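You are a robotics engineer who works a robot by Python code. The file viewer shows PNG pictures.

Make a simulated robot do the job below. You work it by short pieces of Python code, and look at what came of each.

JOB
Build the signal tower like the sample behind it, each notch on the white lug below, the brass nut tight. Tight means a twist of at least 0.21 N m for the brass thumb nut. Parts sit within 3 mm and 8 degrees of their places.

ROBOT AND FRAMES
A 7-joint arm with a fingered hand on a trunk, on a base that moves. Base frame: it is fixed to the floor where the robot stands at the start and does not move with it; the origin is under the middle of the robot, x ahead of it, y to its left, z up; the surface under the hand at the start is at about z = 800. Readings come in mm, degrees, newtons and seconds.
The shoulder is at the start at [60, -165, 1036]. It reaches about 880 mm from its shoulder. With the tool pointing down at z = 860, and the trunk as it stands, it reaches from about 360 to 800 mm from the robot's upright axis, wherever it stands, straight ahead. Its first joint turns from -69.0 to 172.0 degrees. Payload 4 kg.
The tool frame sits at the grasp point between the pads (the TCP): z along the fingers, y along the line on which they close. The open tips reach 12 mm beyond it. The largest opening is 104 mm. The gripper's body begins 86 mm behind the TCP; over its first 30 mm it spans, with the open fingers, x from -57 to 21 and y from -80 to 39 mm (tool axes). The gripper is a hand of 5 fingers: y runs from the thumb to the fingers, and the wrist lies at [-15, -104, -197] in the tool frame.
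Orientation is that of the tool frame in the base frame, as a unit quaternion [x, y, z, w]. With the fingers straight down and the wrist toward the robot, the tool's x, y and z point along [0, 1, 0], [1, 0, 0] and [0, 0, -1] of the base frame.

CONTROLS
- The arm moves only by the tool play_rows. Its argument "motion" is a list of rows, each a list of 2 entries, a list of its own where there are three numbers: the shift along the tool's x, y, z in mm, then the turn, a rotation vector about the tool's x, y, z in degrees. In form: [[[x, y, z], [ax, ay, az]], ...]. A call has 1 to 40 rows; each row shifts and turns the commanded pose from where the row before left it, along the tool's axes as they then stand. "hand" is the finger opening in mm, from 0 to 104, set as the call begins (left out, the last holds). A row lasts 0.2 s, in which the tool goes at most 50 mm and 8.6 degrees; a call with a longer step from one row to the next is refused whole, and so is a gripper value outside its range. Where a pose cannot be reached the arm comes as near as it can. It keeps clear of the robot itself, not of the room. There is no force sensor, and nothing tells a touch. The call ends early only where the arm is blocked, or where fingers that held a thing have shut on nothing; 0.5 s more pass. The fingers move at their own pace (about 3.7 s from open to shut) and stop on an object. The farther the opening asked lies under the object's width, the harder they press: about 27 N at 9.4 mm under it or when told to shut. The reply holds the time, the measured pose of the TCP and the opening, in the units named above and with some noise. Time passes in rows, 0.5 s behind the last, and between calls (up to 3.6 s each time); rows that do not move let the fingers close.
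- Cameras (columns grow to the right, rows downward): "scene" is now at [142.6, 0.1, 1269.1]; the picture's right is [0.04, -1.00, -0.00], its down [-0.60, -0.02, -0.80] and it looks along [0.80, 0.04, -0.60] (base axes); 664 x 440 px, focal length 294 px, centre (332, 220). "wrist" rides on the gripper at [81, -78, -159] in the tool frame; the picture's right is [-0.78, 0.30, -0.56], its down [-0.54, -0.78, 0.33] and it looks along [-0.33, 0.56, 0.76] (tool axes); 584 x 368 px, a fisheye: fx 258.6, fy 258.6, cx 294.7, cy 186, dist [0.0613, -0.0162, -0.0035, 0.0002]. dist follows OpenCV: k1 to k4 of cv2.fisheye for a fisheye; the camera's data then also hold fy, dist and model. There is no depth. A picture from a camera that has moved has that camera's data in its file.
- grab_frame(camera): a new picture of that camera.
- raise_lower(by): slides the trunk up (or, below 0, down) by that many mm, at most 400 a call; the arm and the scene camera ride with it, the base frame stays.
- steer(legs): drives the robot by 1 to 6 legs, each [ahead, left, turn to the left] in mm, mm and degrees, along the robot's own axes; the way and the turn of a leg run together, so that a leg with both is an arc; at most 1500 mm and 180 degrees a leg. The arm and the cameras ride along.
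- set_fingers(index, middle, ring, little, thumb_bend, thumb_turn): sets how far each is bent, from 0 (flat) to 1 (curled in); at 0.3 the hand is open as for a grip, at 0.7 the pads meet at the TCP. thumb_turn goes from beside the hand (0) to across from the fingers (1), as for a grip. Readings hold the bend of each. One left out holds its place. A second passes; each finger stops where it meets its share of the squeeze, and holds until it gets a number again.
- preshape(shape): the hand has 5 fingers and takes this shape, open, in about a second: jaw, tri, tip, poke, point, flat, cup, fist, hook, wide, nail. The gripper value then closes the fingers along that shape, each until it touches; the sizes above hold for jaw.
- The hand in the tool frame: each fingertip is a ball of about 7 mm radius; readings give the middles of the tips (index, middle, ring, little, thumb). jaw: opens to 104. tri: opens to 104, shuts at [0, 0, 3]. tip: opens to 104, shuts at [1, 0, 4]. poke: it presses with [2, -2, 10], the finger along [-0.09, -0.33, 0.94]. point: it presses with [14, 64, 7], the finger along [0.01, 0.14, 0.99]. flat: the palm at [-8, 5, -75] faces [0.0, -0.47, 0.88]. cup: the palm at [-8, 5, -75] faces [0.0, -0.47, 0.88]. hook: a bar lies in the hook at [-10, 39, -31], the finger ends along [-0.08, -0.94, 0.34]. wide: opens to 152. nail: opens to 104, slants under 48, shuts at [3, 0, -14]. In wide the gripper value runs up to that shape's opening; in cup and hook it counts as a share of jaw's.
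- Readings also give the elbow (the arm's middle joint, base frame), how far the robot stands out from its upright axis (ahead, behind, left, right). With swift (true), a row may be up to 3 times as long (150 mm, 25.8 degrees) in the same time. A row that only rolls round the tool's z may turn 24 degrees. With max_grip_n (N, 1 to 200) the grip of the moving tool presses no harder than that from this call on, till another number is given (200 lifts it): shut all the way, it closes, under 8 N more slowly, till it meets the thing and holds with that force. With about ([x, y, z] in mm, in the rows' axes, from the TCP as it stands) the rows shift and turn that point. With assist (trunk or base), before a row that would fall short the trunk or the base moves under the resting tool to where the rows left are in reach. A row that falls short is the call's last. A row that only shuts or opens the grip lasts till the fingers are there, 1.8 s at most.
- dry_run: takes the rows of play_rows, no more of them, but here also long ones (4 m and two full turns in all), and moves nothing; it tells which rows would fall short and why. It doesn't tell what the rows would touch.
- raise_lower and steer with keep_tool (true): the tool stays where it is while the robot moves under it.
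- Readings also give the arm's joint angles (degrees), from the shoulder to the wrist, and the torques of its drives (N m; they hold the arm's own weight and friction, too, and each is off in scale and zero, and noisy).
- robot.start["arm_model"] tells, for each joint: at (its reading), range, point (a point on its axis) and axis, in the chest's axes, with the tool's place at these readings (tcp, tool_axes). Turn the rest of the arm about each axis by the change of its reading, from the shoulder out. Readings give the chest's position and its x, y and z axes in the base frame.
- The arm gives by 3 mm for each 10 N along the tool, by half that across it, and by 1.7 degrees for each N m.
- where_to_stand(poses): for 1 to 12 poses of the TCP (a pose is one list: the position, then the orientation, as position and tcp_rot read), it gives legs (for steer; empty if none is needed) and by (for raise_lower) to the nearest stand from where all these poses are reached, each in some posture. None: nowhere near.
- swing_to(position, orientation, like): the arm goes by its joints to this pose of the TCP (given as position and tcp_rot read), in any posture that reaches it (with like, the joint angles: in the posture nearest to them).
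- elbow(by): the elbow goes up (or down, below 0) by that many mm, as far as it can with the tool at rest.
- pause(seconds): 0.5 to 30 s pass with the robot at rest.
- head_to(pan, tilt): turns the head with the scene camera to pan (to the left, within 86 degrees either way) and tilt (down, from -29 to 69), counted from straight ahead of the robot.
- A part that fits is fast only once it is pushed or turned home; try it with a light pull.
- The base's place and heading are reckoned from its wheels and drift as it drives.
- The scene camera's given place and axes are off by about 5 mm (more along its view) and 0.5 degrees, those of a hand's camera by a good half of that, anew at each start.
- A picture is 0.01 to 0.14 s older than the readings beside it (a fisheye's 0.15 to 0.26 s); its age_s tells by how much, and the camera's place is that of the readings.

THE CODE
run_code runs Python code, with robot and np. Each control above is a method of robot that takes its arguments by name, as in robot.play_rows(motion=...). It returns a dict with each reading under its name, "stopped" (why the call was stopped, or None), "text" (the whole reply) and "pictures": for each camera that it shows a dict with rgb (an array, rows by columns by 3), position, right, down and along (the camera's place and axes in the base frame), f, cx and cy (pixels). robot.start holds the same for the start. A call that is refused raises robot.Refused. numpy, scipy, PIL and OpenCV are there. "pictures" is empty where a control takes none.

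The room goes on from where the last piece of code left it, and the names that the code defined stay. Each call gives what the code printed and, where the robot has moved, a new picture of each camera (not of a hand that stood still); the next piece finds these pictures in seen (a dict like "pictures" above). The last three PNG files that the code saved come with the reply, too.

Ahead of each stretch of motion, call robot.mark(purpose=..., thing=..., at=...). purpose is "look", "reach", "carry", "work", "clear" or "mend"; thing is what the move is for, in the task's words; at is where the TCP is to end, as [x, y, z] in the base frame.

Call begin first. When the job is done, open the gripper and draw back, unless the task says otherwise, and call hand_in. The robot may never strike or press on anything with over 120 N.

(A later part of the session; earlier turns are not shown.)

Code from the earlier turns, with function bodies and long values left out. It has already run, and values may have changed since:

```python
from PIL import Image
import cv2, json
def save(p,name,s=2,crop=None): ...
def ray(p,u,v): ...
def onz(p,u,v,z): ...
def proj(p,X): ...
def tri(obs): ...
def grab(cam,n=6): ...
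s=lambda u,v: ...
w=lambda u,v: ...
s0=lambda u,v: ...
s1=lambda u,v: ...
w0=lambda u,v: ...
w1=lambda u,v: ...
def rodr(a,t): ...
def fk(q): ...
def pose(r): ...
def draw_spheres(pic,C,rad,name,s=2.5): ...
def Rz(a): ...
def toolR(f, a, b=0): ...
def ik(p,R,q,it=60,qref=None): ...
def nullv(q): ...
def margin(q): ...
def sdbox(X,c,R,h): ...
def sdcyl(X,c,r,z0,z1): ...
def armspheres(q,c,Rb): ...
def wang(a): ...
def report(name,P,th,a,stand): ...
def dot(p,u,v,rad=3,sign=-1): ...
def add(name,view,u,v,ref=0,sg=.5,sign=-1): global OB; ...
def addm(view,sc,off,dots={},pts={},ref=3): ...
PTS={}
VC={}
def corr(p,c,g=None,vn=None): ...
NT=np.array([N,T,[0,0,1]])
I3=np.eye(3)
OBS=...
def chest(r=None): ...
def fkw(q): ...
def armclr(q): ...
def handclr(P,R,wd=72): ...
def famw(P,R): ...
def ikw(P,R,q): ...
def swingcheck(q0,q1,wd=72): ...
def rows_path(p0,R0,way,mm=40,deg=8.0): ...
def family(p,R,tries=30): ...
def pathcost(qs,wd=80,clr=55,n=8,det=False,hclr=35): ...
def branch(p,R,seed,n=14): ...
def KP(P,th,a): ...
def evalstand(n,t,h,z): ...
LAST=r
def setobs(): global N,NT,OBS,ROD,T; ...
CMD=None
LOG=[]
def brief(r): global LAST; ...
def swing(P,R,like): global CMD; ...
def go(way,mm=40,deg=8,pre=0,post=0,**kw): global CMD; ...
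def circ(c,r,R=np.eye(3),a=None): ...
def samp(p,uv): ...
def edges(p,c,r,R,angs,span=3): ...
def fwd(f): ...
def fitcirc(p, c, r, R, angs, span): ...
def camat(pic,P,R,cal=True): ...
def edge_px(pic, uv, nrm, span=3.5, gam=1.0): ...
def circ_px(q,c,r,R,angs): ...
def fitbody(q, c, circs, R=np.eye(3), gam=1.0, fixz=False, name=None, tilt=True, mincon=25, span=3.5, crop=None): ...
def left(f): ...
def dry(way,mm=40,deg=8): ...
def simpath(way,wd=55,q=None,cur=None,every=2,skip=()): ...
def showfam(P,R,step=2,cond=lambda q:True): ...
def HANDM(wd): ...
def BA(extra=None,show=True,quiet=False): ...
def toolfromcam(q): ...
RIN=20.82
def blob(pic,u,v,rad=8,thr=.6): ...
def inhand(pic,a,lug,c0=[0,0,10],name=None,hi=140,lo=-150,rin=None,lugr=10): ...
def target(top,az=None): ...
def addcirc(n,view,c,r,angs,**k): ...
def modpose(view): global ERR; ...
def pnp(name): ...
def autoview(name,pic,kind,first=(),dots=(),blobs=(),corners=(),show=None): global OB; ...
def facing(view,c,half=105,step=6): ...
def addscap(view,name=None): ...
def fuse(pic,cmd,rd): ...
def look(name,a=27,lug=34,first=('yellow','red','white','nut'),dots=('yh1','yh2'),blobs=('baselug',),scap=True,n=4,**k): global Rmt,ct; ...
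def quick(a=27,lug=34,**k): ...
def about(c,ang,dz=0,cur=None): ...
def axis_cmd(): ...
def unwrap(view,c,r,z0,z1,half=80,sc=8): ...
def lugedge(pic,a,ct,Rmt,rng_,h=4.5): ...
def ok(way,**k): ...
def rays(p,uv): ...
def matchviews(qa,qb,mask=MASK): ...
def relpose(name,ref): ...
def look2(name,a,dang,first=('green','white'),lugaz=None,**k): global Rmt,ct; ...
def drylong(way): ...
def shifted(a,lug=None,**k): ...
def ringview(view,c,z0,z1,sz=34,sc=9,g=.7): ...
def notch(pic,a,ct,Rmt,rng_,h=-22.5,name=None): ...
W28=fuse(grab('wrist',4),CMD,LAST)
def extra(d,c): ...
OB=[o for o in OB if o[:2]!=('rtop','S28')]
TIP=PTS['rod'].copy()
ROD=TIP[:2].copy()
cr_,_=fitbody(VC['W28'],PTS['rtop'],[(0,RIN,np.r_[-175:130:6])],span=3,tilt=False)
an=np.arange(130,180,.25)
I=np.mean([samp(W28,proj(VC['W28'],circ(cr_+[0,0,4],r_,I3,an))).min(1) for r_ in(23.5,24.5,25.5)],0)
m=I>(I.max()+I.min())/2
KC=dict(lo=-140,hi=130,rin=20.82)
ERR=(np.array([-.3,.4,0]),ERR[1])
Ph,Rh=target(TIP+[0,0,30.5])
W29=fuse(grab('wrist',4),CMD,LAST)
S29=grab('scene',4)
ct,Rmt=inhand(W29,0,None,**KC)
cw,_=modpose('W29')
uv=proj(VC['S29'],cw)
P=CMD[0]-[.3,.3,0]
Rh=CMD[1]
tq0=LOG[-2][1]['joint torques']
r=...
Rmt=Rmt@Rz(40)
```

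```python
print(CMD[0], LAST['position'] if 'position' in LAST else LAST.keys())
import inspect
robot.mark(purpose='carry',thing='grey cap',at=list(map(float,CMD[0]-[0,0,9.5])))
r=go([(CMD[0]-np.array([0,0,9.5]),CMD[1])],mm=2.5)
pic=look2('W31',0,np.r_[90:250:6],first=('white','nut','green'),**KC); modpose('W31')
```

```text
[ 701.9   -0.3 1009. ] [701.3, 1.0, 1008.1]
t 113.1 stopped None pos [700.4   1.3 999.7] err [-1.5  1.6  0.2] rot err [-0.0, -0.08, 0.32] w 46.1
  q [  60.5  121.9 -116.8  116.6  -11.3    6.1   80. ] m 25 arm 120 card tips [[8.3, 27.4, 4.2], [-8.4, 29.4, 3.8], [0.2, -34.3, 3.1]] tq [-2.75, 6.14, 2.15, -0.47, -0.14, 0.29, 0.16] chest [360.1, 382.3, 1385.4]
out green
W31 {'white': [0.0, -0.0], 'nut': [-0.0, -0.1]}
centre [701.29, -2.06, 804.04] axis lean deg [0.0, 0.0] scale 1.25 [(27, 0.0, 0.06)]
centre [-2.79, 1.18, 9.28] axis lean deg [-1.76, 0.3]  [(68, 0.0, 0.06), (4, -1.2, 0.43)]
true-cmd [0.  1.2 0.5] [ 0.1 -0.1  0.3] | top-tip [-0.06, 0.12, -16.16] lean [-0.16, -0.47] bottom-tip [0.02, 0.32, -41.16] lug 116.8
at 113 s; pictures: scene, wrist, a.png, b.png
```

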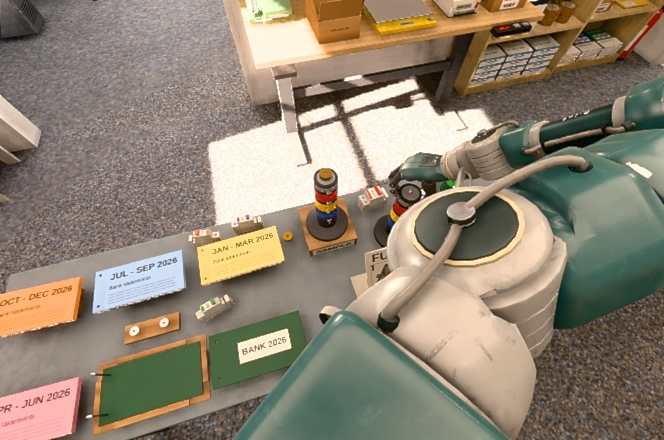

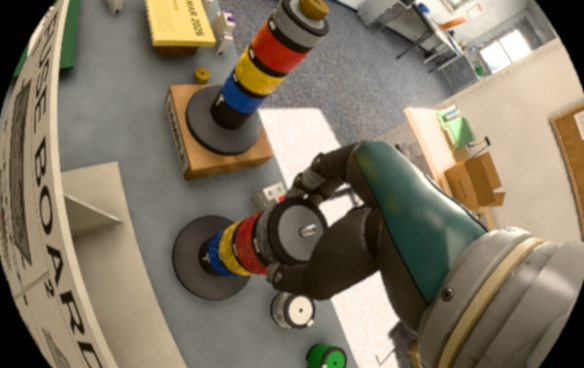

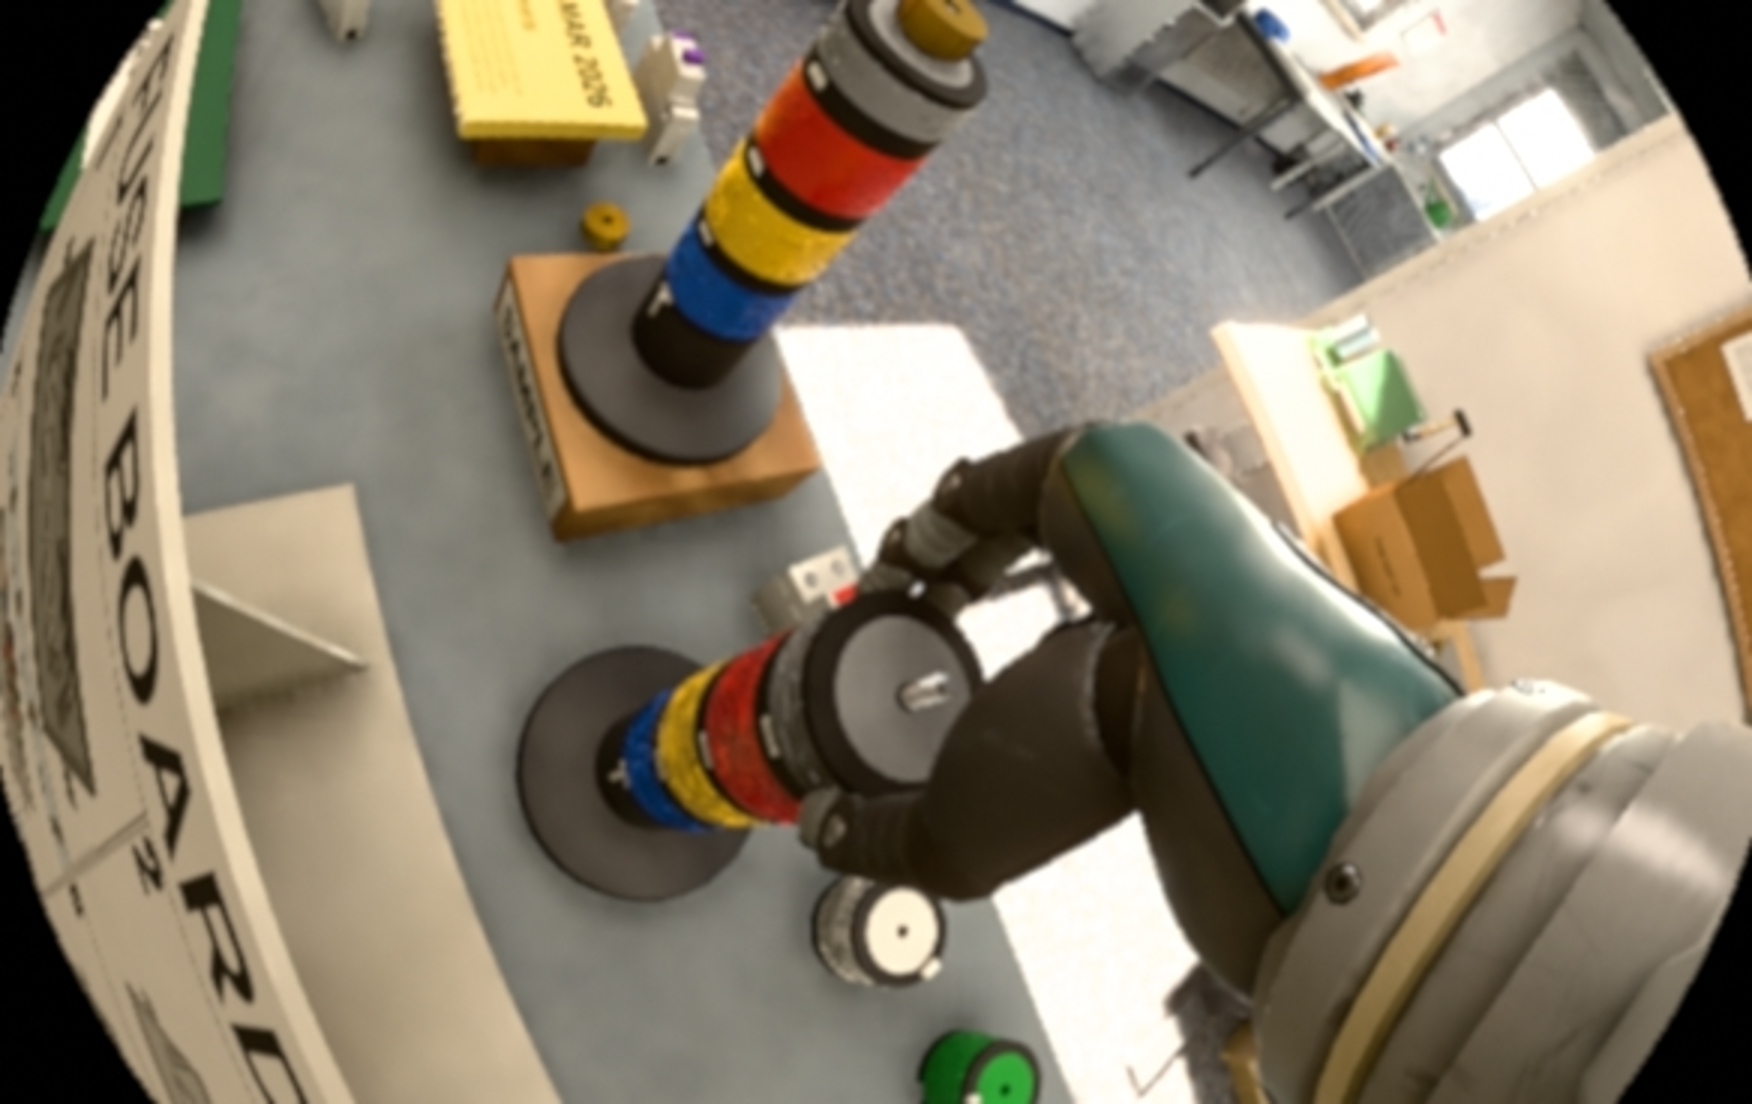

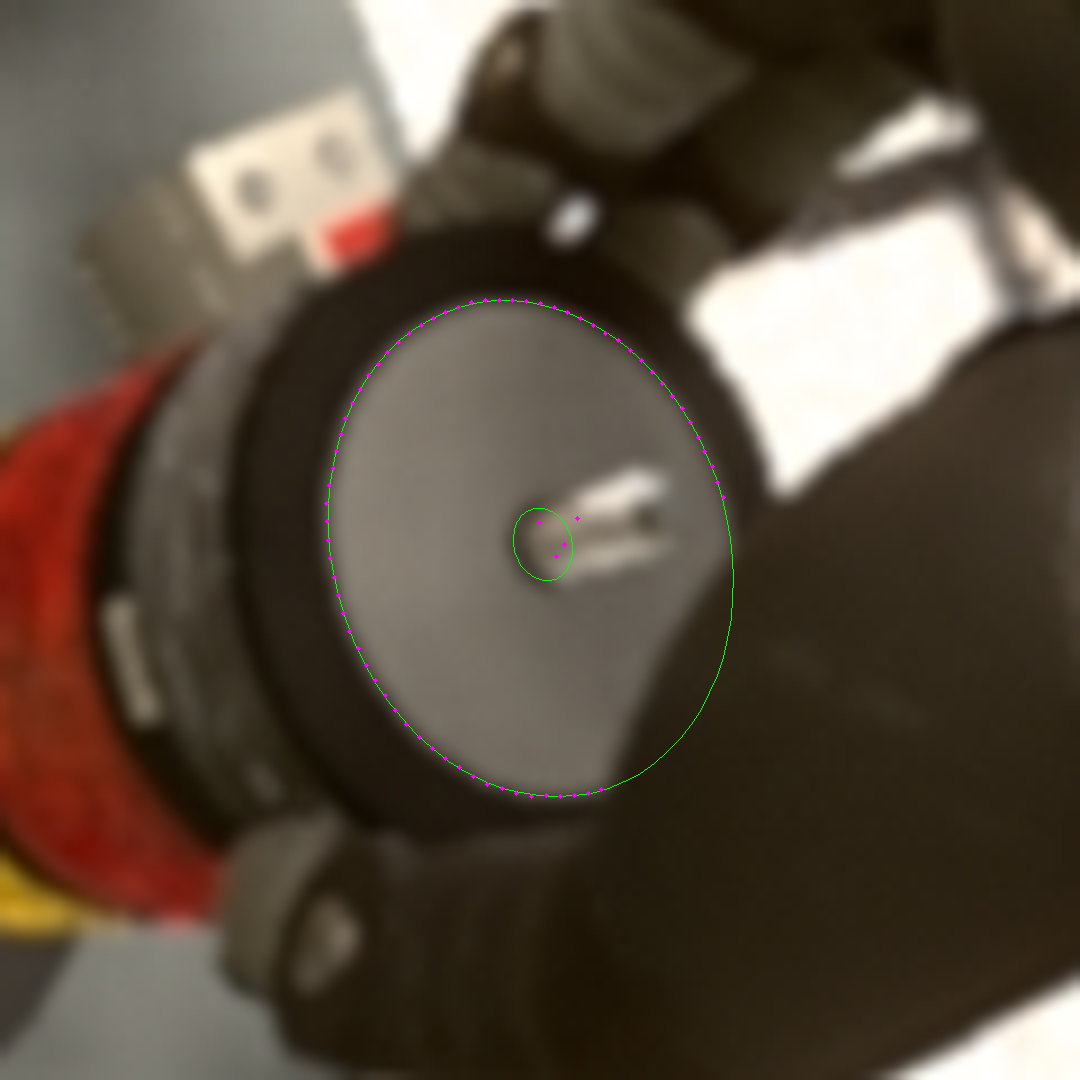

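```python
pw=grab('wrist',6); ps=grab('scene',6)
def cropsave(pic,box,s,name): Image.fromarray(pic['rgb']).crop(box).resize(((box[2]-box[0])*s,(box[3]-box[1])*s),Image.BICUBIC).save(name)
cropsave(pw,(130,0,350,190),6,'a.png')
cropsave(ps,(230,150,450,280),6,'b.png')
cropsave(pw,(170,180,340,310),8,'c.png')
```

```text
at 113 s; pictures: a.png, b.png, c.png
```

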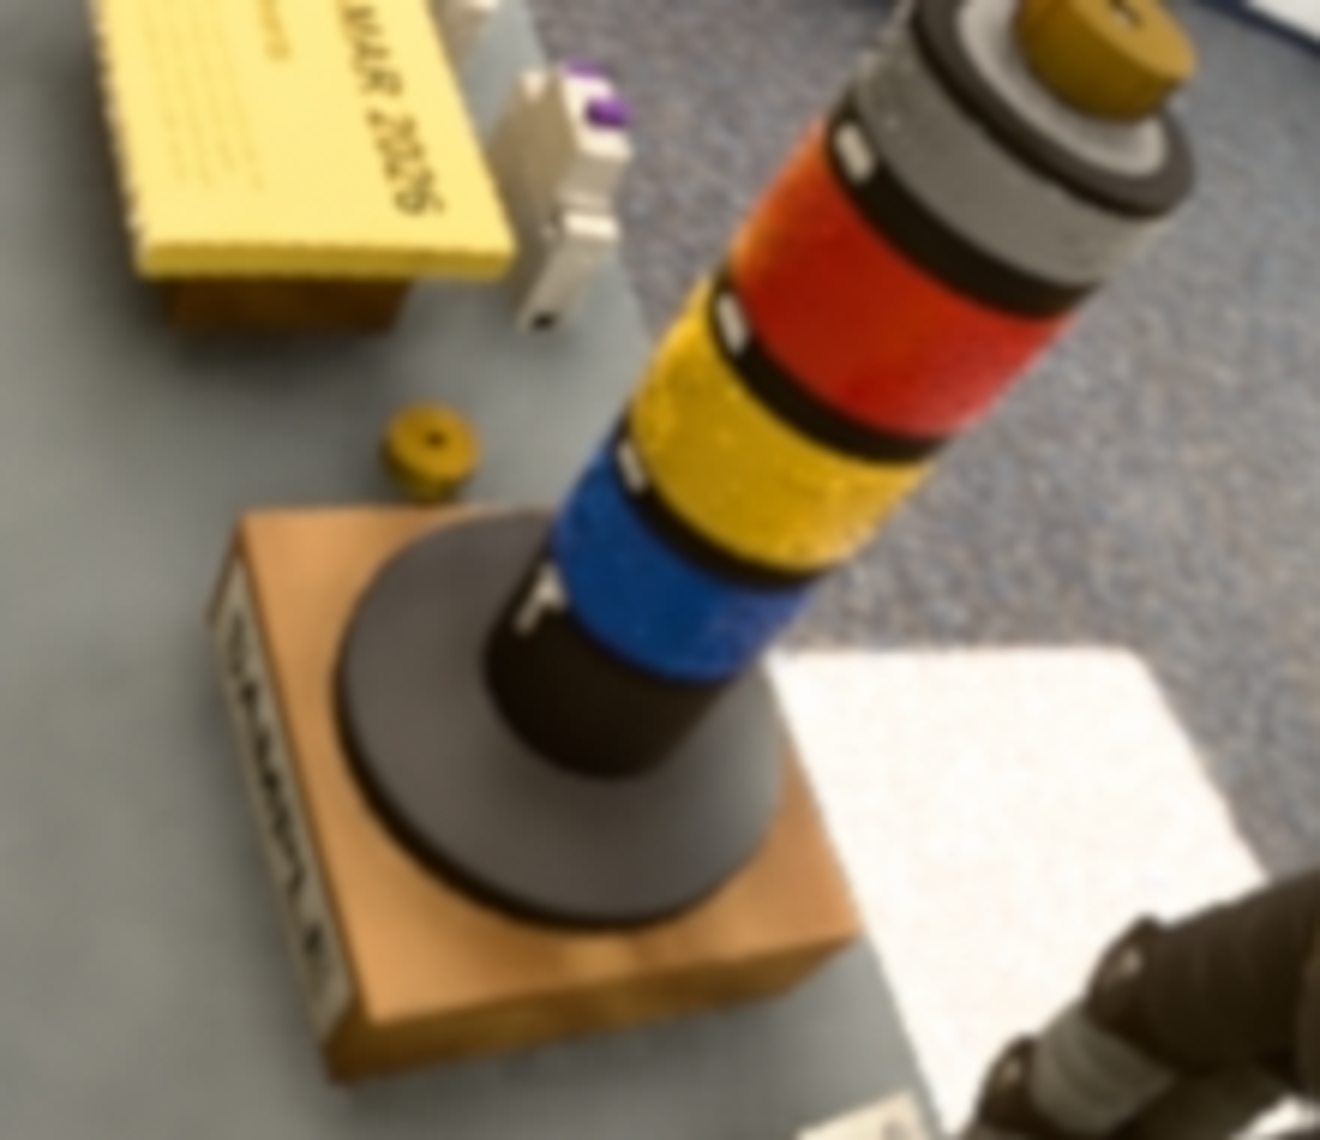

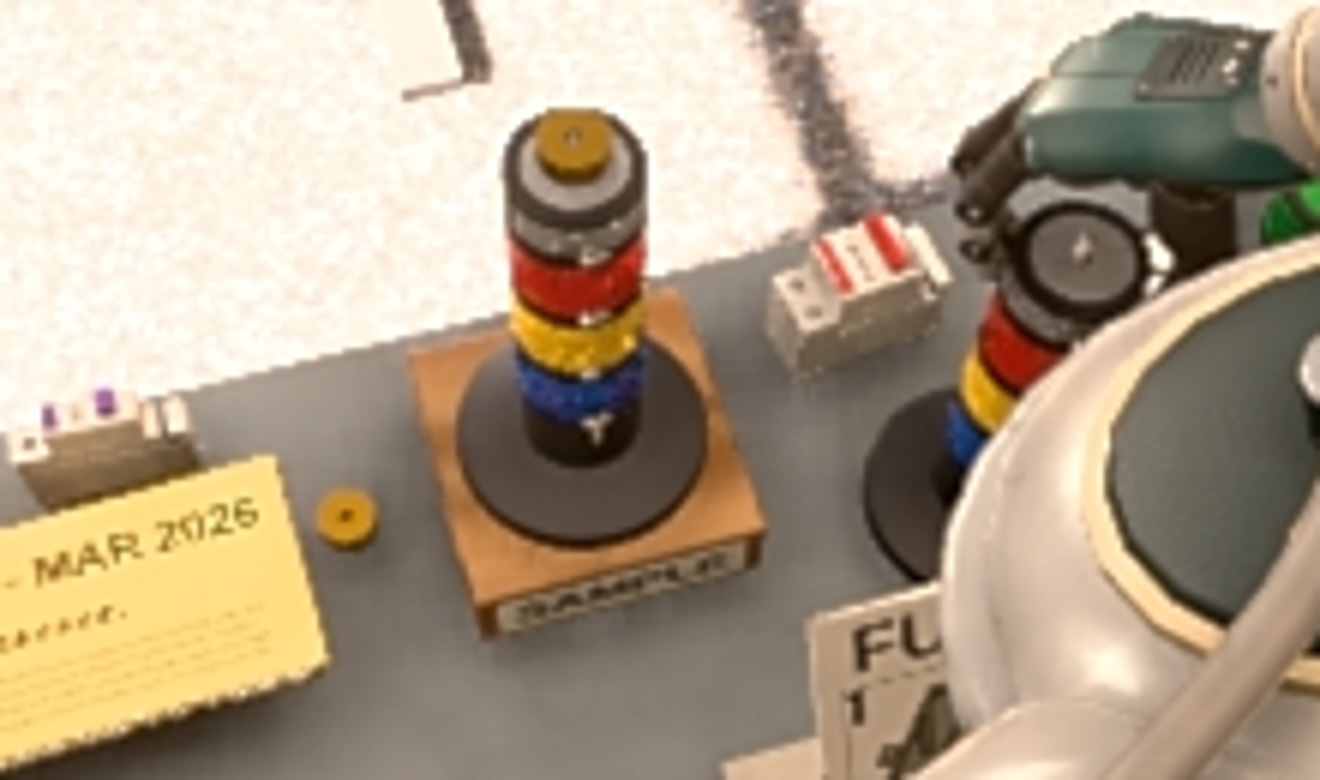

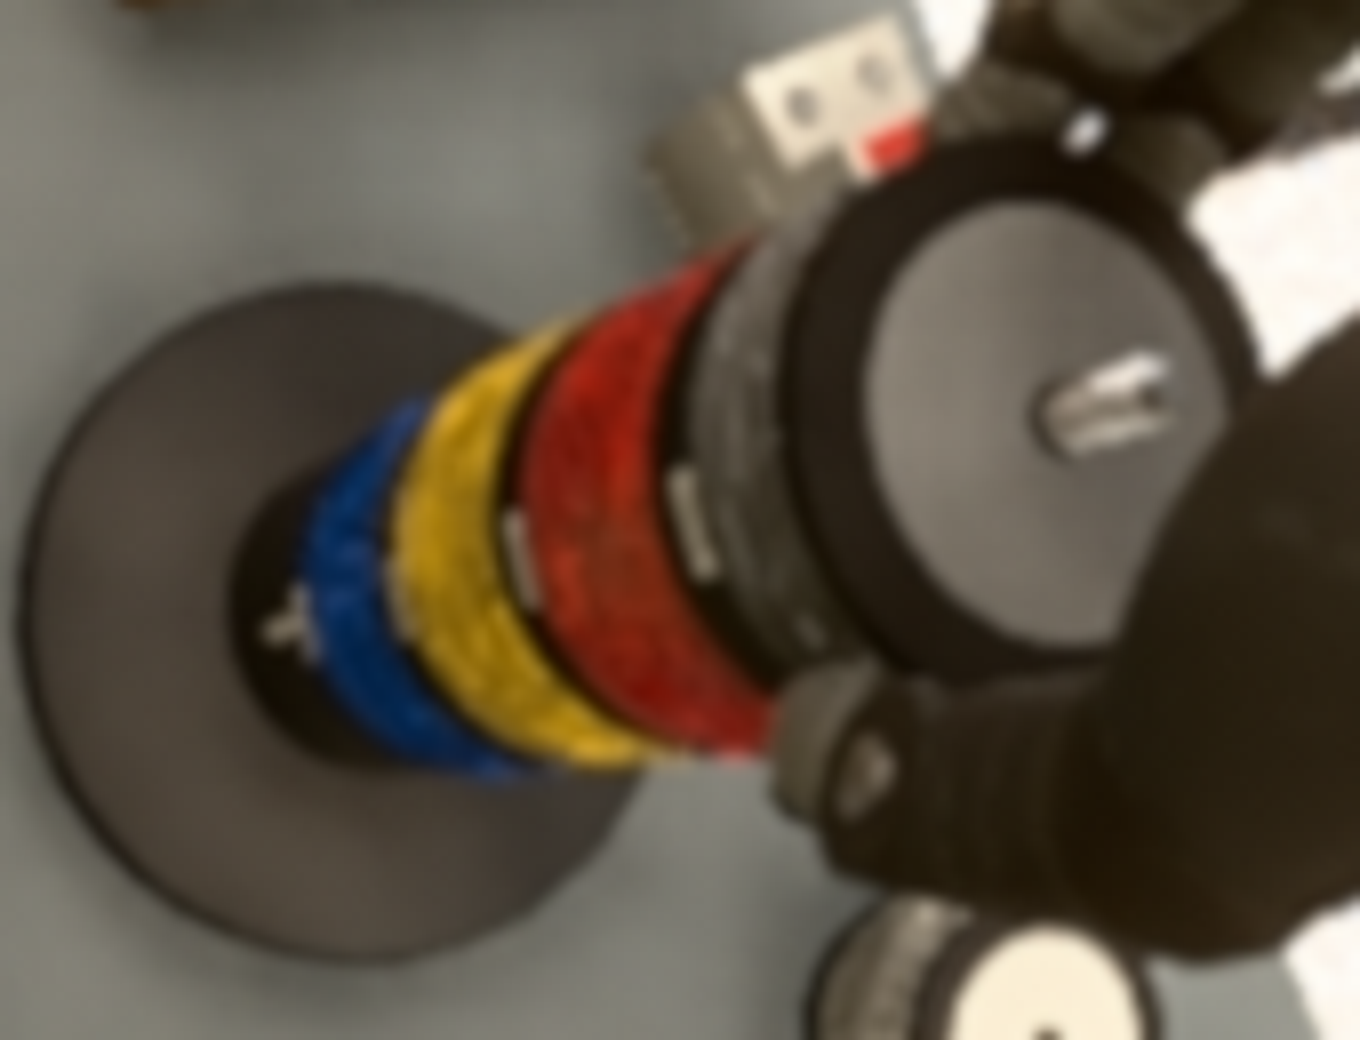

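```python
autoview('S32',ps,'s',('nut','yh1','yh2'),dots=('sample',))
try: addscap('S32'); print(pnp('S32'))
except Exception as e: print('err',e)
S,W=VC['S32'],VC['W31']
for nm,a,b in [('padFR',(275.8,226.3),(215.8,40.5)),('padNR',(284.7,259.5),(153,40.5)),('blkNL',(309.7,250.5),(170.5,85.5)),('blkNR',(357.5,237.3),(191.5,170.5))]:
    o1,d1=ray(S,*a);o2,d2=ray(W,*b)
    s=np.linalg.lstsq(np.c_[d1,-d2],o2-o1,rcond=None)[0];X1=o1+s[0]*d1;X2=o2+s[1]*d2
    print(nm,(NT@(X1+X2)/2).round(1),np.linalg.norm(X1-X2).round(1))
print((NT@PTS['nut']).round(1),(NT@PTS['sample']).round(1))
```

```text
S32 {'nut': [-0.1, 0.1], 'yh1': [0.1, 0.0], 'yh2': [-0.0, 0.0], 'sample': [-0.1, -0.5]}
centre [815.57, 160.78, 1055.59] axis lean deg [0.0, 0.0] scale -0.07 [(36, -0.01, 0.07)]
{'nut': [-0.1, -0.0], 'yh1': [0.1, 0.0], 'yh2': [-0.0, 0.0], 'sample': [-0.2, -0.7], 'scap': [0.0, 0.1]}
padFR [750.2 521.9 874.6] 1.6
padNR [647.  517.3 871.7] 4.1
blkNL [668.3 448.7 844.7] 0.3
blkNR [669.7 311.  843.9] 3.2
[742.8 498.4 815. ] [ 738.   381.2 1071.1]
at 113 s; pictures: none, as the robot has not moved
```

```python
def HAND2(wd):
    h=wd/2+7
    L=[([-15,-104.5,-197],50),([-15,-71,-153],36),([-15,-50,-125],33),([83,-82,-165],22),([55,-80,-165],12),([30,-75,-158],12)]
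    def chain(pts,n=4):
        for (a,ra),(b,rb) in zip(pts[:-1],pts[1:]):
            for k in np.linspace(0,1,n+1): L.append((np.array(a)*(1-k)+np.array(b)*k,ra*(1-k)+rb*k))
    chain([([0,-h,2.5],8),([2,-h-2,-20],10),([5,-h/2-23,-45],13),([8,-42,-70],16),([5,-35,-95],18)])
    for x in (8,-9): chain([([x,h,3.5],7.5),([x,h+6,-20],9.5),([x*1.05+3,h/2+30,-42],11),([x*1.05+3,40,-72],13)])
    for x in (6,-11,-28,-44): L+=[([x*1.0+2,38,-72],15),([x*.95+1,20,-88],17),([x*.92,-10,-105],18)]
    for x,dz in ((-27,0),(-43,-3)): chain([([x+3,-4,-66+dz],7),([x+2,-18,-48+dz],9),([x,7,-33+dz],11),([x,30,-72],12)])
    return np.array([a for a,b in L],float),np.array([b for a,b in L],float)
def overlay(view,P,R,wd,name,box,s,H=None):
    q=VC[view];im=np.array(Image.fromarray((255*(q['rgb']/255.)**.6).astype(np.uint8)).crop(box).resize(((box[2]-box[0])*s,(box[3]-box[1])*s),Image.BICUBIC))
    C,rad=(H or HAND2)(wd);X=P+C@R.T
    for x,r_,c in zip(X,rad,C):
        if c[2]<-100: continue
        uv=(proj(q,x)-box[:2])*s;k=q['f']/np.linalg.norm(x-q['position'])*s
        cv2.circle(im,tuple(uv.astype(int).tolist()),int(r_*k),(0,255,0) if c[0]>-20 else (255,0,255),1)
    Image.fromarray(im).save(name)
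Pt,Rt=toolfromcam(VC['W31'])
overlay('W31',Pt,Rt,48,'a.png',(240,110,520,320),5)
overlay('S32',Pt,Rt,48,'b.png',(370,130,470,220),12)
Image.fromarray((255*(pw['rgb']/255.)**.5).astype(np.uint8)).crop((240,110,520,320)).resize((1400,1050),Image.BICUBIC).save('c.png')
HAND=HAND2
OBS['block']=lambda X:sdbox(X@NT.T,np.array([738.5,381,822]),I3,np.array([70.5,70,23]))
OBS['sdisc']=lambda X:sdcyl(X,PTS['sample'][:2],60,800,853)
OBS['ypad']=lambda X:sdbox(X@NT.T,np.array([700,627,866]),I3,np.array([53,108,7]))
OBS['pbrk']=lambda X:sdbox(X@NT.T,np.array([800,595,838]),I3,np.array([20,45,38]))
OBS['tower']=lambda X:sdcyl(X,ROD,28,800,1010)
NUT=PTS['nut'].copy()
for a in (4,0,-4,-8):
  for f in (74,84,94,104,114):
    h=handclr(np.r_[NUT[:2],814],toolR(f,a),46);print(a,f,{k:h[k] for k in('block','sdisc','ypad','pbrk','sample')})
```

```text
4 74 {'block': -8, 'sdisc': 1, 'ypad': 3, 'pbrk': 32, 'sample': 22}
4 84 {'block': -6, 'sdisc': 2, 'ypad': 10, 'pbrk': 24, 'sample': 21}
4 94 {'block': -3, 'sdisc': 3, 'ypad': 13, 'pbrk': 17, 'sample': 20}
4 104 {'block': 0, 'sdisc': 4, 'ypad': 10, 'pbrk': 10, 'sample': 2}
4 114 {'block': 3, 'sdisc': 7, 'ypad': 5, 'pbrk': 7, 'sample': -15}
0 74 {'block': -4, 'sdisc': 4, 'ypad': 0, 'pbrk': 27, 'sample': 29}
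0 84 {'block': -2, 'sdisc': 5, 'ypad': 5, 'pbrk': 20, 'sample': 28}
0 94 {'block': 0, 'sdisc': 7, 'ypad': 11, 'pbrk': 14, 'sample': 29}
0 104 {'block': 3, 'sdisc': 8, 'ypad': 7, 'pbrk': 8, 'sample': 14}
0 114 {'block': 7, 'sdisc': 11, 'ypad': 2, 'pbrk': 6, 'sample': -3}
-4 74 {'block': 0, 'sdisc': 6, 'ypad': -5, 'pbrk': 23, 'sample': 37}
-4 84 {'block': 0, 'sdisc': 9, 'ypad': 1, 'pbrk': 16, 'sample': 35}
-4 94 {'block': 3, 'sdisc': 11, 'ypad': 8, 'pbrk': 10, 'sample': 35}
-4 104 {'block': 6, 'sdisc': 12, 'ypad': 5, 'pbrk': 6, 'sample': 27}
-4 114 {'block': 10, 'sdisc': 14, 'ypad': 0, 'pbrk': 5, 'sample': 9}
-8 74 {'block': 3, 'sdisc': 9, 'ypad': -9, 'pbrk': 18, 'sample': 40}
-8 84 {'block': 4, 'sdisc': 12, 'ypad': -2, 'pbrk': 11, 'sample': 42}
-8 94 {'block': 6, 'sdisc': 14, 'ypad': 4, 'pbrk': 6, 'sample': 41}
-8 104 {'block': 10, 'sdisc': 16, 'ypad': 2, 'pbrk': 4, 'sample': 39}
-8 114 {'block': 13, 'sdisc': 18, 'ypad': -3, 'pbrk': 5, 'sample': 23}
at 113 s; pictures: a.png, b.png, c.png
```

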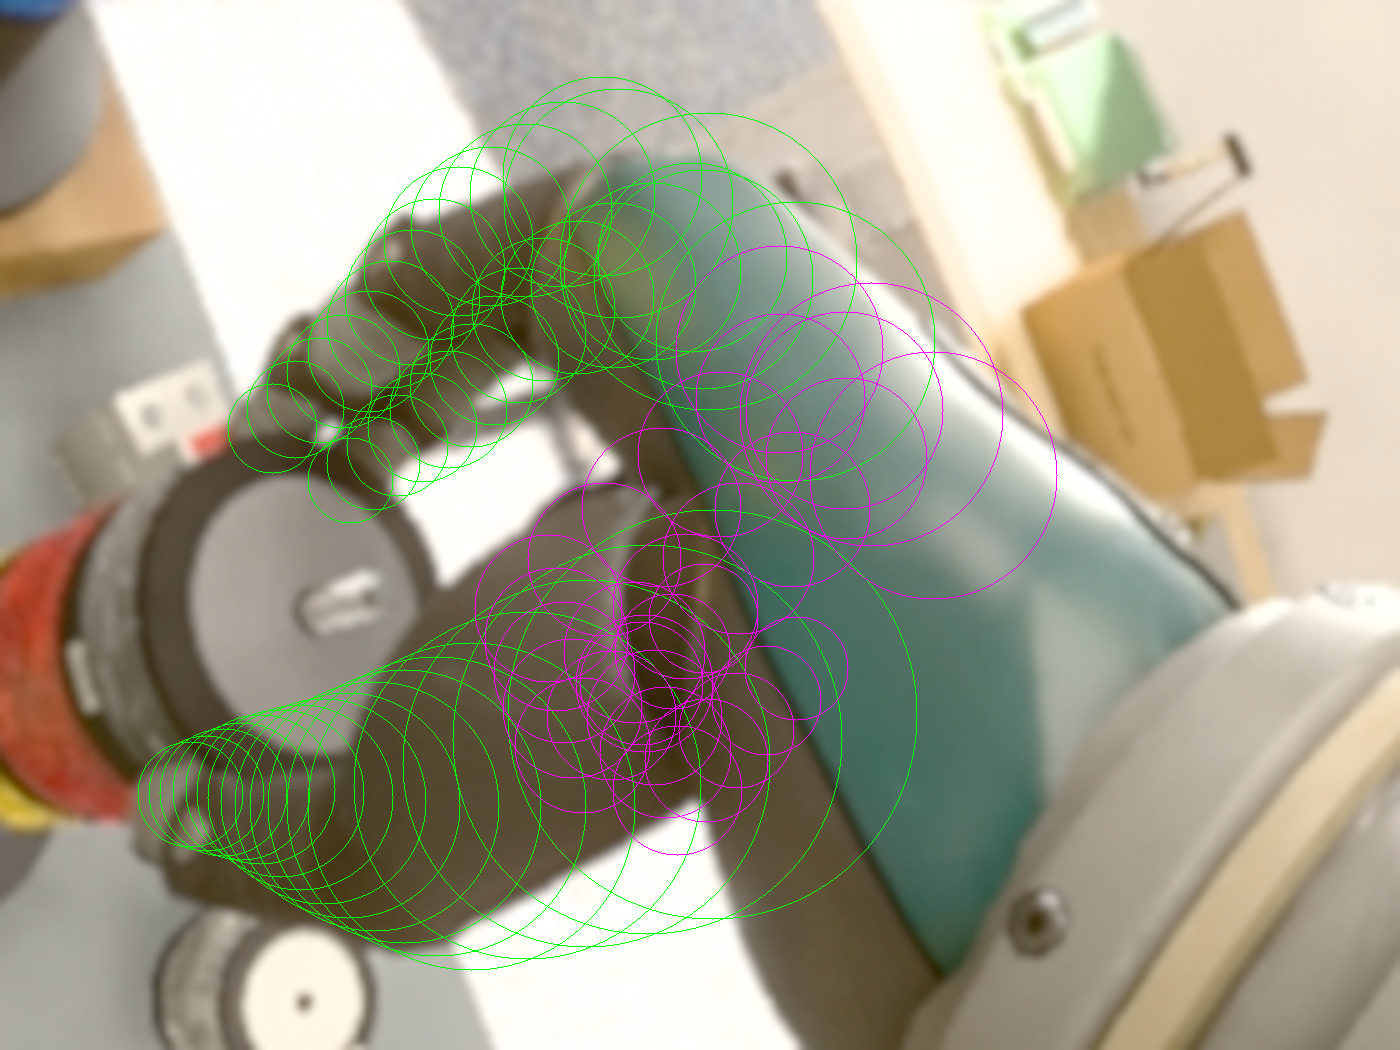

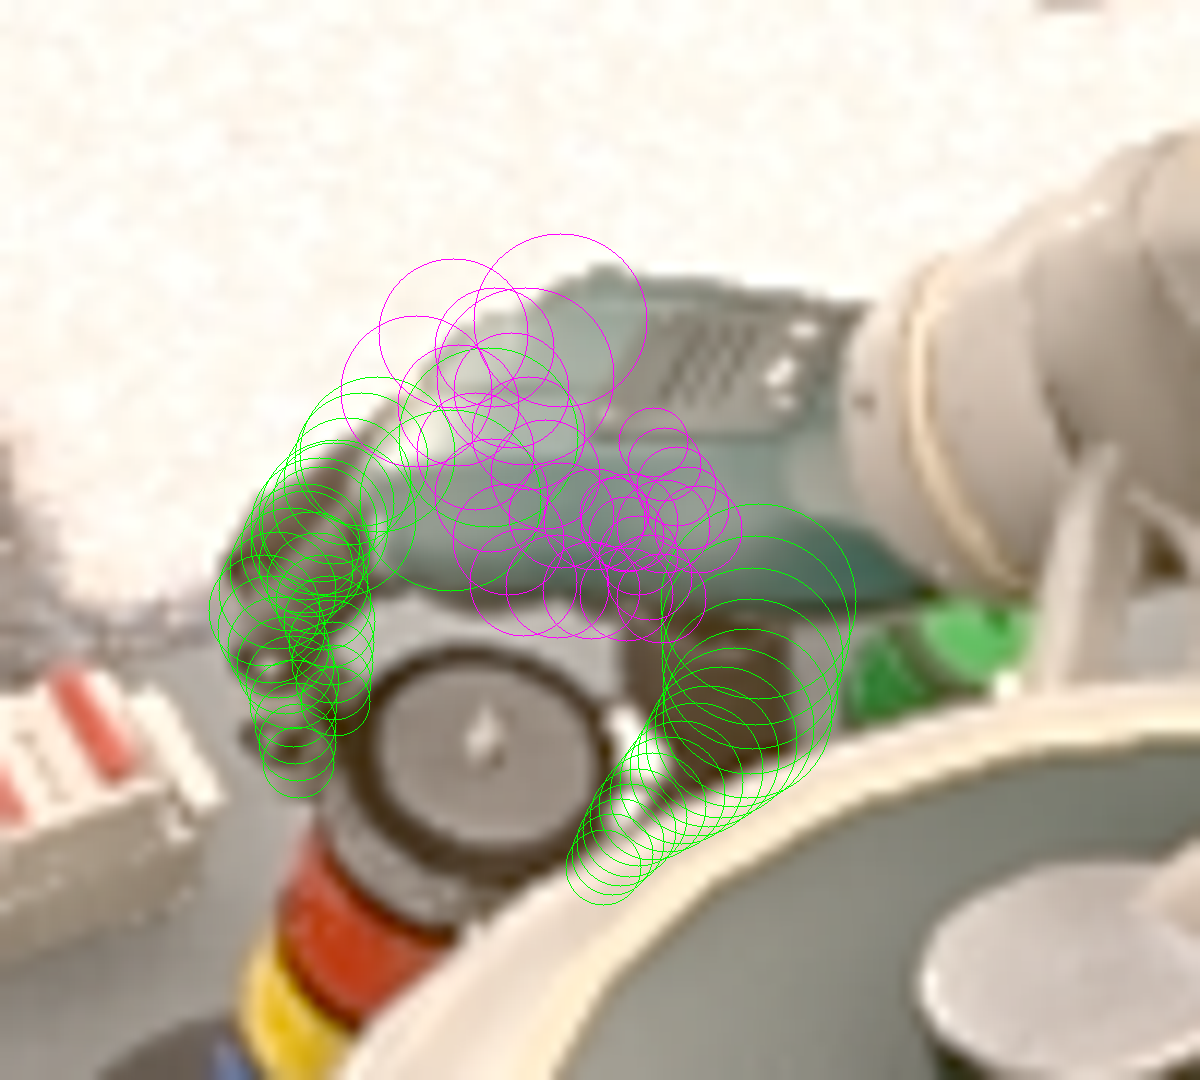

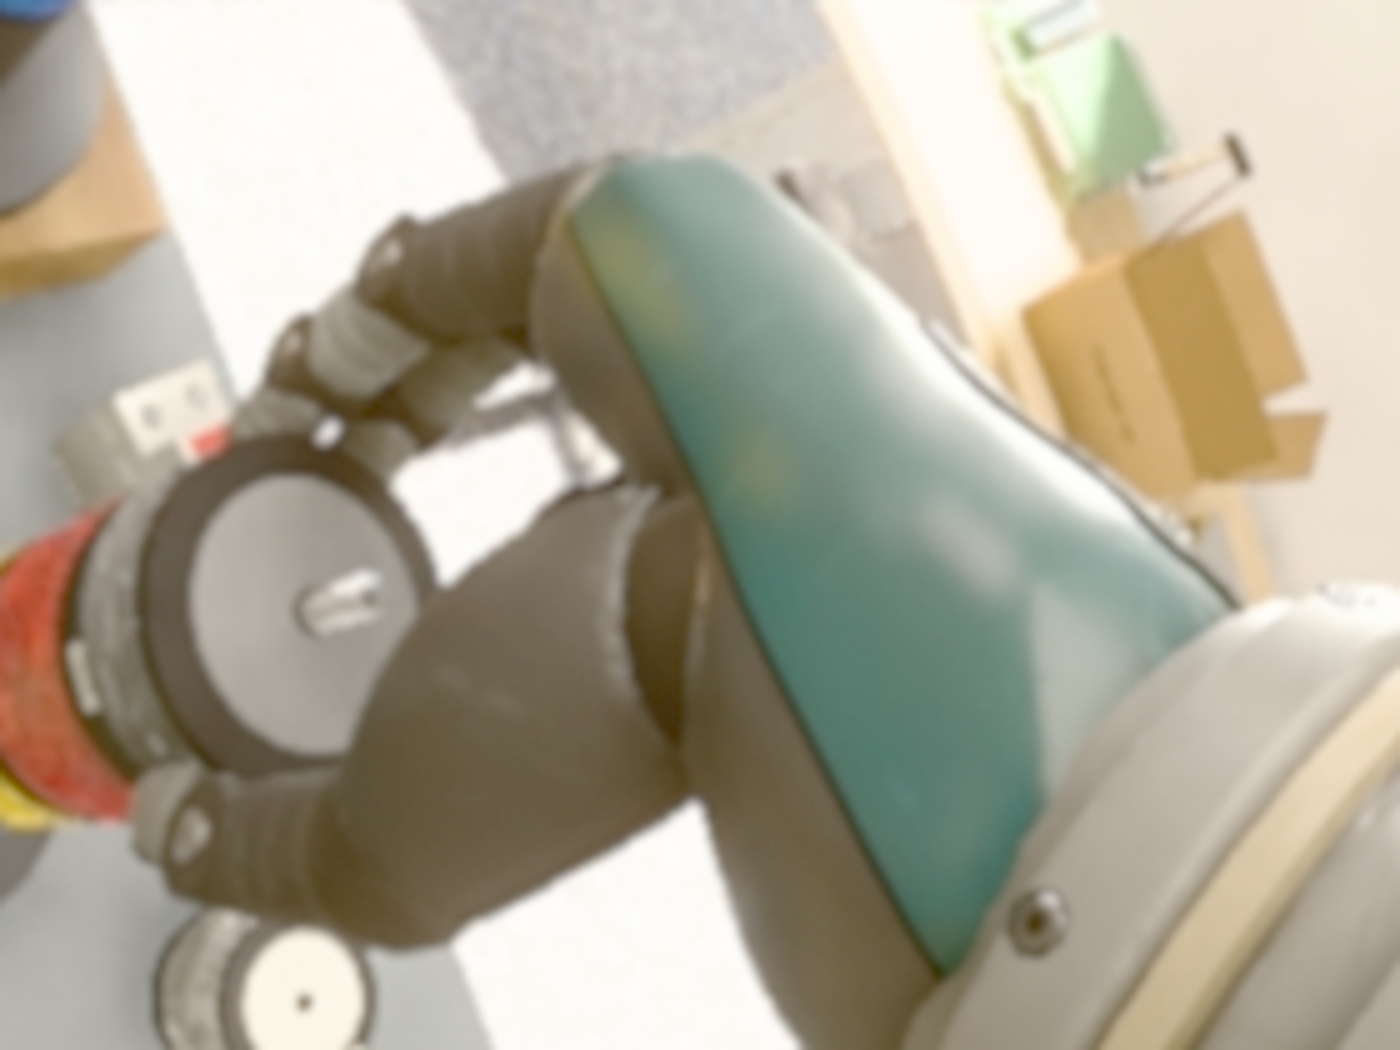

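```python
for nm,uv,z in [('pb bottom near',(216.7,54.2),800),('pb bottom far',(222.8,54.2),800)]: print(nm,(NT@onz(W,*uv,z)).round(0))
X,e=tri([(S,230+105/6,150+398/6),(W,130+607/6,112/6)]);print('purple lever',(NT@X).round(0),e)
X,e=tri([(S,230+190/6,150+428/6),(W,130+562/6,226/6)]);print('shoulder corner',(NT@X).round(0),e)
print('scene bottom corner',(NT@onz(S,230+197/6,150+468/6,800)).round(0))
Wd=lambda n,t,z:NT.T@np.array([n,t,z],float)
RN=toolR(97,-4)
way=[(CMD[0]+[0,0,55],CMD[1]),(Wd(672,250,1105),toolR(108,0)),(Wd(690,420,1112),toolR(95,-3)),(Wd(735,500,1080),toolR(92,-4)),(Wd(743,498,980),toolR(95,-4)),(Wd(743,490,900),RN),(Wd(743,492,850),RN),(Wd(742.8,498.4,814),RN)]
q=simpath(way,60,skip=('tower',))
ok(way)
showfam(*way[-1],step=2,cond=lambda q:q[5]<0 and abs(q[4])<90)
```

```text
pb bottom near [794. 564. 800.]
pb bottom far [808. 565. 800.]
purple lever [801. 592. 874.] [0.5 0.5]
shoulder corner [788. 559. 851.] [1.3 1.3]
scene bottom corner [797. 565. 800.]
[ 674.  195. 1018.] [  56.  123. -112.  118.  -11.    7.   82.] m 24 rod 23 arm 136 card
[ 674.  195. 1036.] [  52.  125. -108.  119.  -10.    8.   83.] m 22 rod 26 arm 154 card
[ 674.  195. 1055.] [  49.  127. -104.  121.  -10.    9.   85.] m 19 rod 34 arm 171 card
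[ 674.  213. 1071.] [ 44. 129. -99. 125.  -8.   5.  88.] m 18 rod 42 arm 187 card
[ 673.  232. 1088.] [ 40. 130. -94. 130.  -6.   1.  91.] m 14 rod 60 arm 203 card
[ 672.  250. 1105.] [ 35. 132. -88. 134.  -3.  -2.  94.] m 10 sample 79 arm 219 card
[ 678.  307. 1107.] [ 25. 128. -75. 141.   4. -18.  98.] m 3 sample 35 arm 223 card
[ 684.  363. 1110.] [ 15. 121. -57. 146.  17. -35.  98.] m -1 sample 26 arm 224 card
[ 690.  420. 1112.] [  5. 106. -34. 147.  31. -57.  91.] m -2 sample 32 arm 218 card
[ 705.  447. 1101.] [  1.  90. -23. 143.  34. -70.  80.] m 0 sample 41 arm 202 card
[ 720.  473. 1091.] [  6.  73. -23. 139.  32. -82.  69.] m 5 sample 52 arm 162 card
[ 735.  500. 1080.] [ 13.  64. -27. 134.  28. -88.  64.] m 10 sample 61 arm 118 card
[ 738.  499. 1047.] [ 10.  63. -29. 131.  24. -82.  64.] m 13 sample 45 arm 108 card
[ 740.  499. 1013.] [  7.  62. -31. 127.  20. -77.  64.] m 16 sample 38 arm 98 card
[743. 498. 980.] [  5.  60. -33. 123.  16. -72.  64.] m 20 sample 37 arm 85 sample
[743. 495. 953.] [  4.  59. -35. 120.  13. -68.  64.] m 24 sample 33 arm 66 sample
[743. 493. 927.] [  2.  57. -36. 116.  11. -64.  64.] m 27 sample 30 arm 49 sample
[743. 490. 900.] [  1.  56. -37. 112.   8. -60.  64.] m 31 ypad 24 arm 35 sample
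[743. 491. 883.] [  1.  54. -38. 110.   6. -58.  64.] m 34 ypad 15 arm 31 sample
[743. 491. 867.] [  1.  52. -38. 107.   5. -56.  64.] m 37 ypad 14 arm 24 card
[743. 492. 850.] [  1.  51. -39. 104.   3. -54.  64.] m 40 ypad 15 arm 14 card
[743. 494. 838.] [  1.  49. -40. 102.   2. -53.  65.] m 42 pbrk 12 arm 7 card
[743. 496. 826.] [  1.  48. -40.  99.   1. -52.  65.] m 44 pbrk 10 arm 0 card
[743. 498. 814.] [  2.  46. -40.  97.  -0. -51.  65.] m 47 block 4 arm -6 card
21 would fall short: row 7, 8, 9 (row 7: joint 4 at its end (1 is at the shoulder); short by 12.0 mm and 1.0 degrees; another posture of the arm reaches the last pose; with assist the robot looks for a place from which the rows are in reach)
[  71.   45. -142.   97.    0.  -51.  131.] m 5 clr 8 sample elb [ 701.  308. 1291.]
[  63.   51. -128.   97.    0.  -51.  120.] m 18 clr 7 sample elb [ 686.  272. 1271.]
[  53.   54. -114.   97.    0.  -51.  111.] m 32 clr 9 sample elb [ 668.  244. 1251.]
[  43.   56. -100.   97.    0.  -51.  102.] m 47 clr 13 sample elb [ 647.  223. 1232.]
[ 32.  56. -85.  97.  -0. -51.  94.] m 47 clr 18 sample elb [ 625.  207. 1212.]
[ 21.  55. -70.  97.  -0. -51.  86.] m 47 clr 23 sample elb [ 601.  195. 1192.]
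[ 11.  52. -56.  97.  -0. -51.  77.] m 47 clr 20 card elb [ 572.  187. 1169.]
[  3.  47. -42.  97.  -0. -51.  66.] m 47 clr -2 card elb [ 538.  186. 1144.]
[ -4.  40. -29.  97.  -0. -51.  55.] m 47 clr -31 card elb [ 498.  193. 1118.]
[ -9.  31. -18.  97.  -0. -50.  42.] m 47 clr -42 card elb [ 456.  212. 1092.]
[-11.  22.  -7.  97.  -0. -50.  28.] m 44 clr -51 card elb [ 416.  242. 1070.]
[-12.  11.   3.  97.  -1. -50.  14.] m 34 clr -38 card elb [ 380.  284. 1055.]
[-10.   1.  12.  97.  -1. -50.  -0.] m 24 clr -12 card elb [ 353.  335. 1047.]
[ -7.  -8.  22.  97.  -0. -50. -14.] m 14 clr 16 card elb [ 336.  389. 1048.]
[ -3. -17.  33.  97.  -0. -50. -28.] m 5 clr 40 card elb [ 330.  444. 1057.]
[  70.  -22.  140.   97.    0.  -50. -129.] m 0 clr 61 sample elb [ 556.  632. 1264.]
at 113 s; pictures: scene, wrist
```

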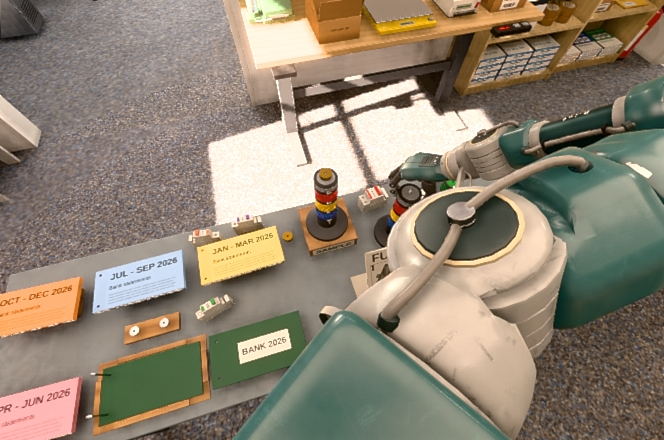

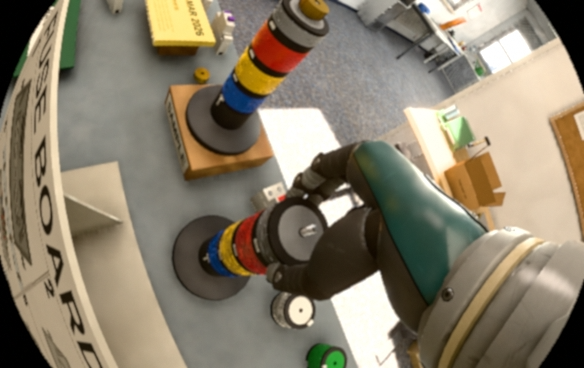

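```python
q0=np.array(LAST['joint angles']);X,rr=armspheres(q0,*chest());box=(380,60,664,260);s=5
im=np.array(Image.fromarray((255*(ps['rgb']/255.)**.8).astype(np.uint8)).crop(box).resize(((box[2]-box[0])*s,(box[3]-box[1])*s),Image.BICUBIC))
Image.fromarray(im).save('b.png')
pts=fkw(q0)[2]
for x,r_ in list(zip(X,rr))[7:]+[(pts[5],50)]:
    d=x-S['position'];d/=np.linalg.norm(d);e1=np.cross(d,[0,0,1]);e1/=np.linalg.norm(e1);e2=np.cross(d,e1);an=np.linspace(0,2*np.pi,40)
    uv=(proj(S,x+r_*(np.outer(np.cos(an),e1)+np.outer(np.sin(an),e2)))-box[:2])*s;cv2.polylines(im,[uv.astype(np.int32)],True,(255,0,255),1)
Image.fromarray(im).save('a.png')
OBS['pbrk']=lambda X:sdbox(X@NT.T,np.array([800,603,838]),I3,np.array([13,44,38]))
for a in (0,-3,-6):
  for f in (82,86,90,94):
    P=np.r_[NUT[:2],814];R=toolR(f,a);h=handclr(P,R,46)
    F=[q for q in famw(P,R) if q[5]<0 and abs(q[4])<90 and q[2]<-50];F.sort(key=lambda q:q[2])
    print(a,f,{k:h[k] for k in('block','ypad','pbrk','sample')},[(int(q[2]),int(armclr(q)[0])) for q in F[::2]])
```

```text
0 82 {'block': -3, 'ypad': 4, 'pbrk': 31, 'sample': 28} [(-146, 18), (-132, 13), (-118, 12), (-104, 16), (-89, 22), (-74, 28), (-60, 20)]
0 86 {'block': -2, 'ypad': 7, 'pbrk': 28, 'sample': 28} [(-141, 12), (-128, 11), (-114, 12), (-99, 16), (-84, 21), (-69, 27), (-55, 16)]
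0 90 {'block': -1, 'ypad': 10, 'pbrk': 26, 'sample': 28} [(-141, 7), (-127, 7), (-113, 10), (-98, 13), (-84, 18), (-69, 24), (-55, 18)]
0 94 {'block': 0, 'ypad': 11, 'pbrk': 23, 'sample': 29} [(-141, 3), (-127, 3), (-113, 6), (-98, 10), (-84, 15), (-69, 21), (-55, 21)]
-3 82 {'block': 0, 'ypad': 1, 'pbrk': 28, 'sample': 34} [(-141, 20), (-127, 15), (-113, 14), (-98, 18), (-83, 25), (-68, 30), (-54, 11)]
-3 86 {'block': 0, 'ypad': 4, 'pbrk': 25, 'sample': 33} [(-144, 19), (-130, 13), (-116, 13), (-101, 16), (-86, 23), (-72, 29), (-57, 17)]
-3 90 {'block': 1, 'ypad': 7, 'pbrk': 23, 'sample': 34} [(-145, 15), (-132, 12), (-118, 11), (-103, 15), (-89, 20), (-74, 25), (-59, 22)]
-3 94 {'block': 2, 'ypad': 9, 'pbrk': 21, 'sample': 34} [(-146, 10), (-133, 8), (-118, 9), (-104, 13), (-89, 17), (-75, 22), (-60, 25)]
-6 82 {'block': 2, 'ypad': -2, 'pbrk': 24, 'sample': 39} [(-146, 28), (-133, 20), (-118, 16), (-104, 18), (-89, 23), (-74, 31), (-60, 18)]
-6 86 {'block': 3, 'ypad': 0, 'pbrk': 22, 'sample': 39} [(-141, 21), (-127, 16), (-113, 15), (-98, 18), (-84, 25), (-69, 30), (-55, 11)]
-6 90 {'block': 4, 'ypad': 3, 'pbrk': 20, 'sample': 39} [(-143, 19), (-129, 14), (-115, 13), (-100, 17), (-86, 23), (-71, 31), (-56, 15)]
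-6 94 {'block': 5, 'ypad': 6, 'pbrk': 19, 'sample': 39} [(-142, 16), (-128, 12), (-114, 12), (-100, 16), (-85, 23), (-70, 28), (-56, 16)]
at 113 s; pictures: b.png, a.png
```

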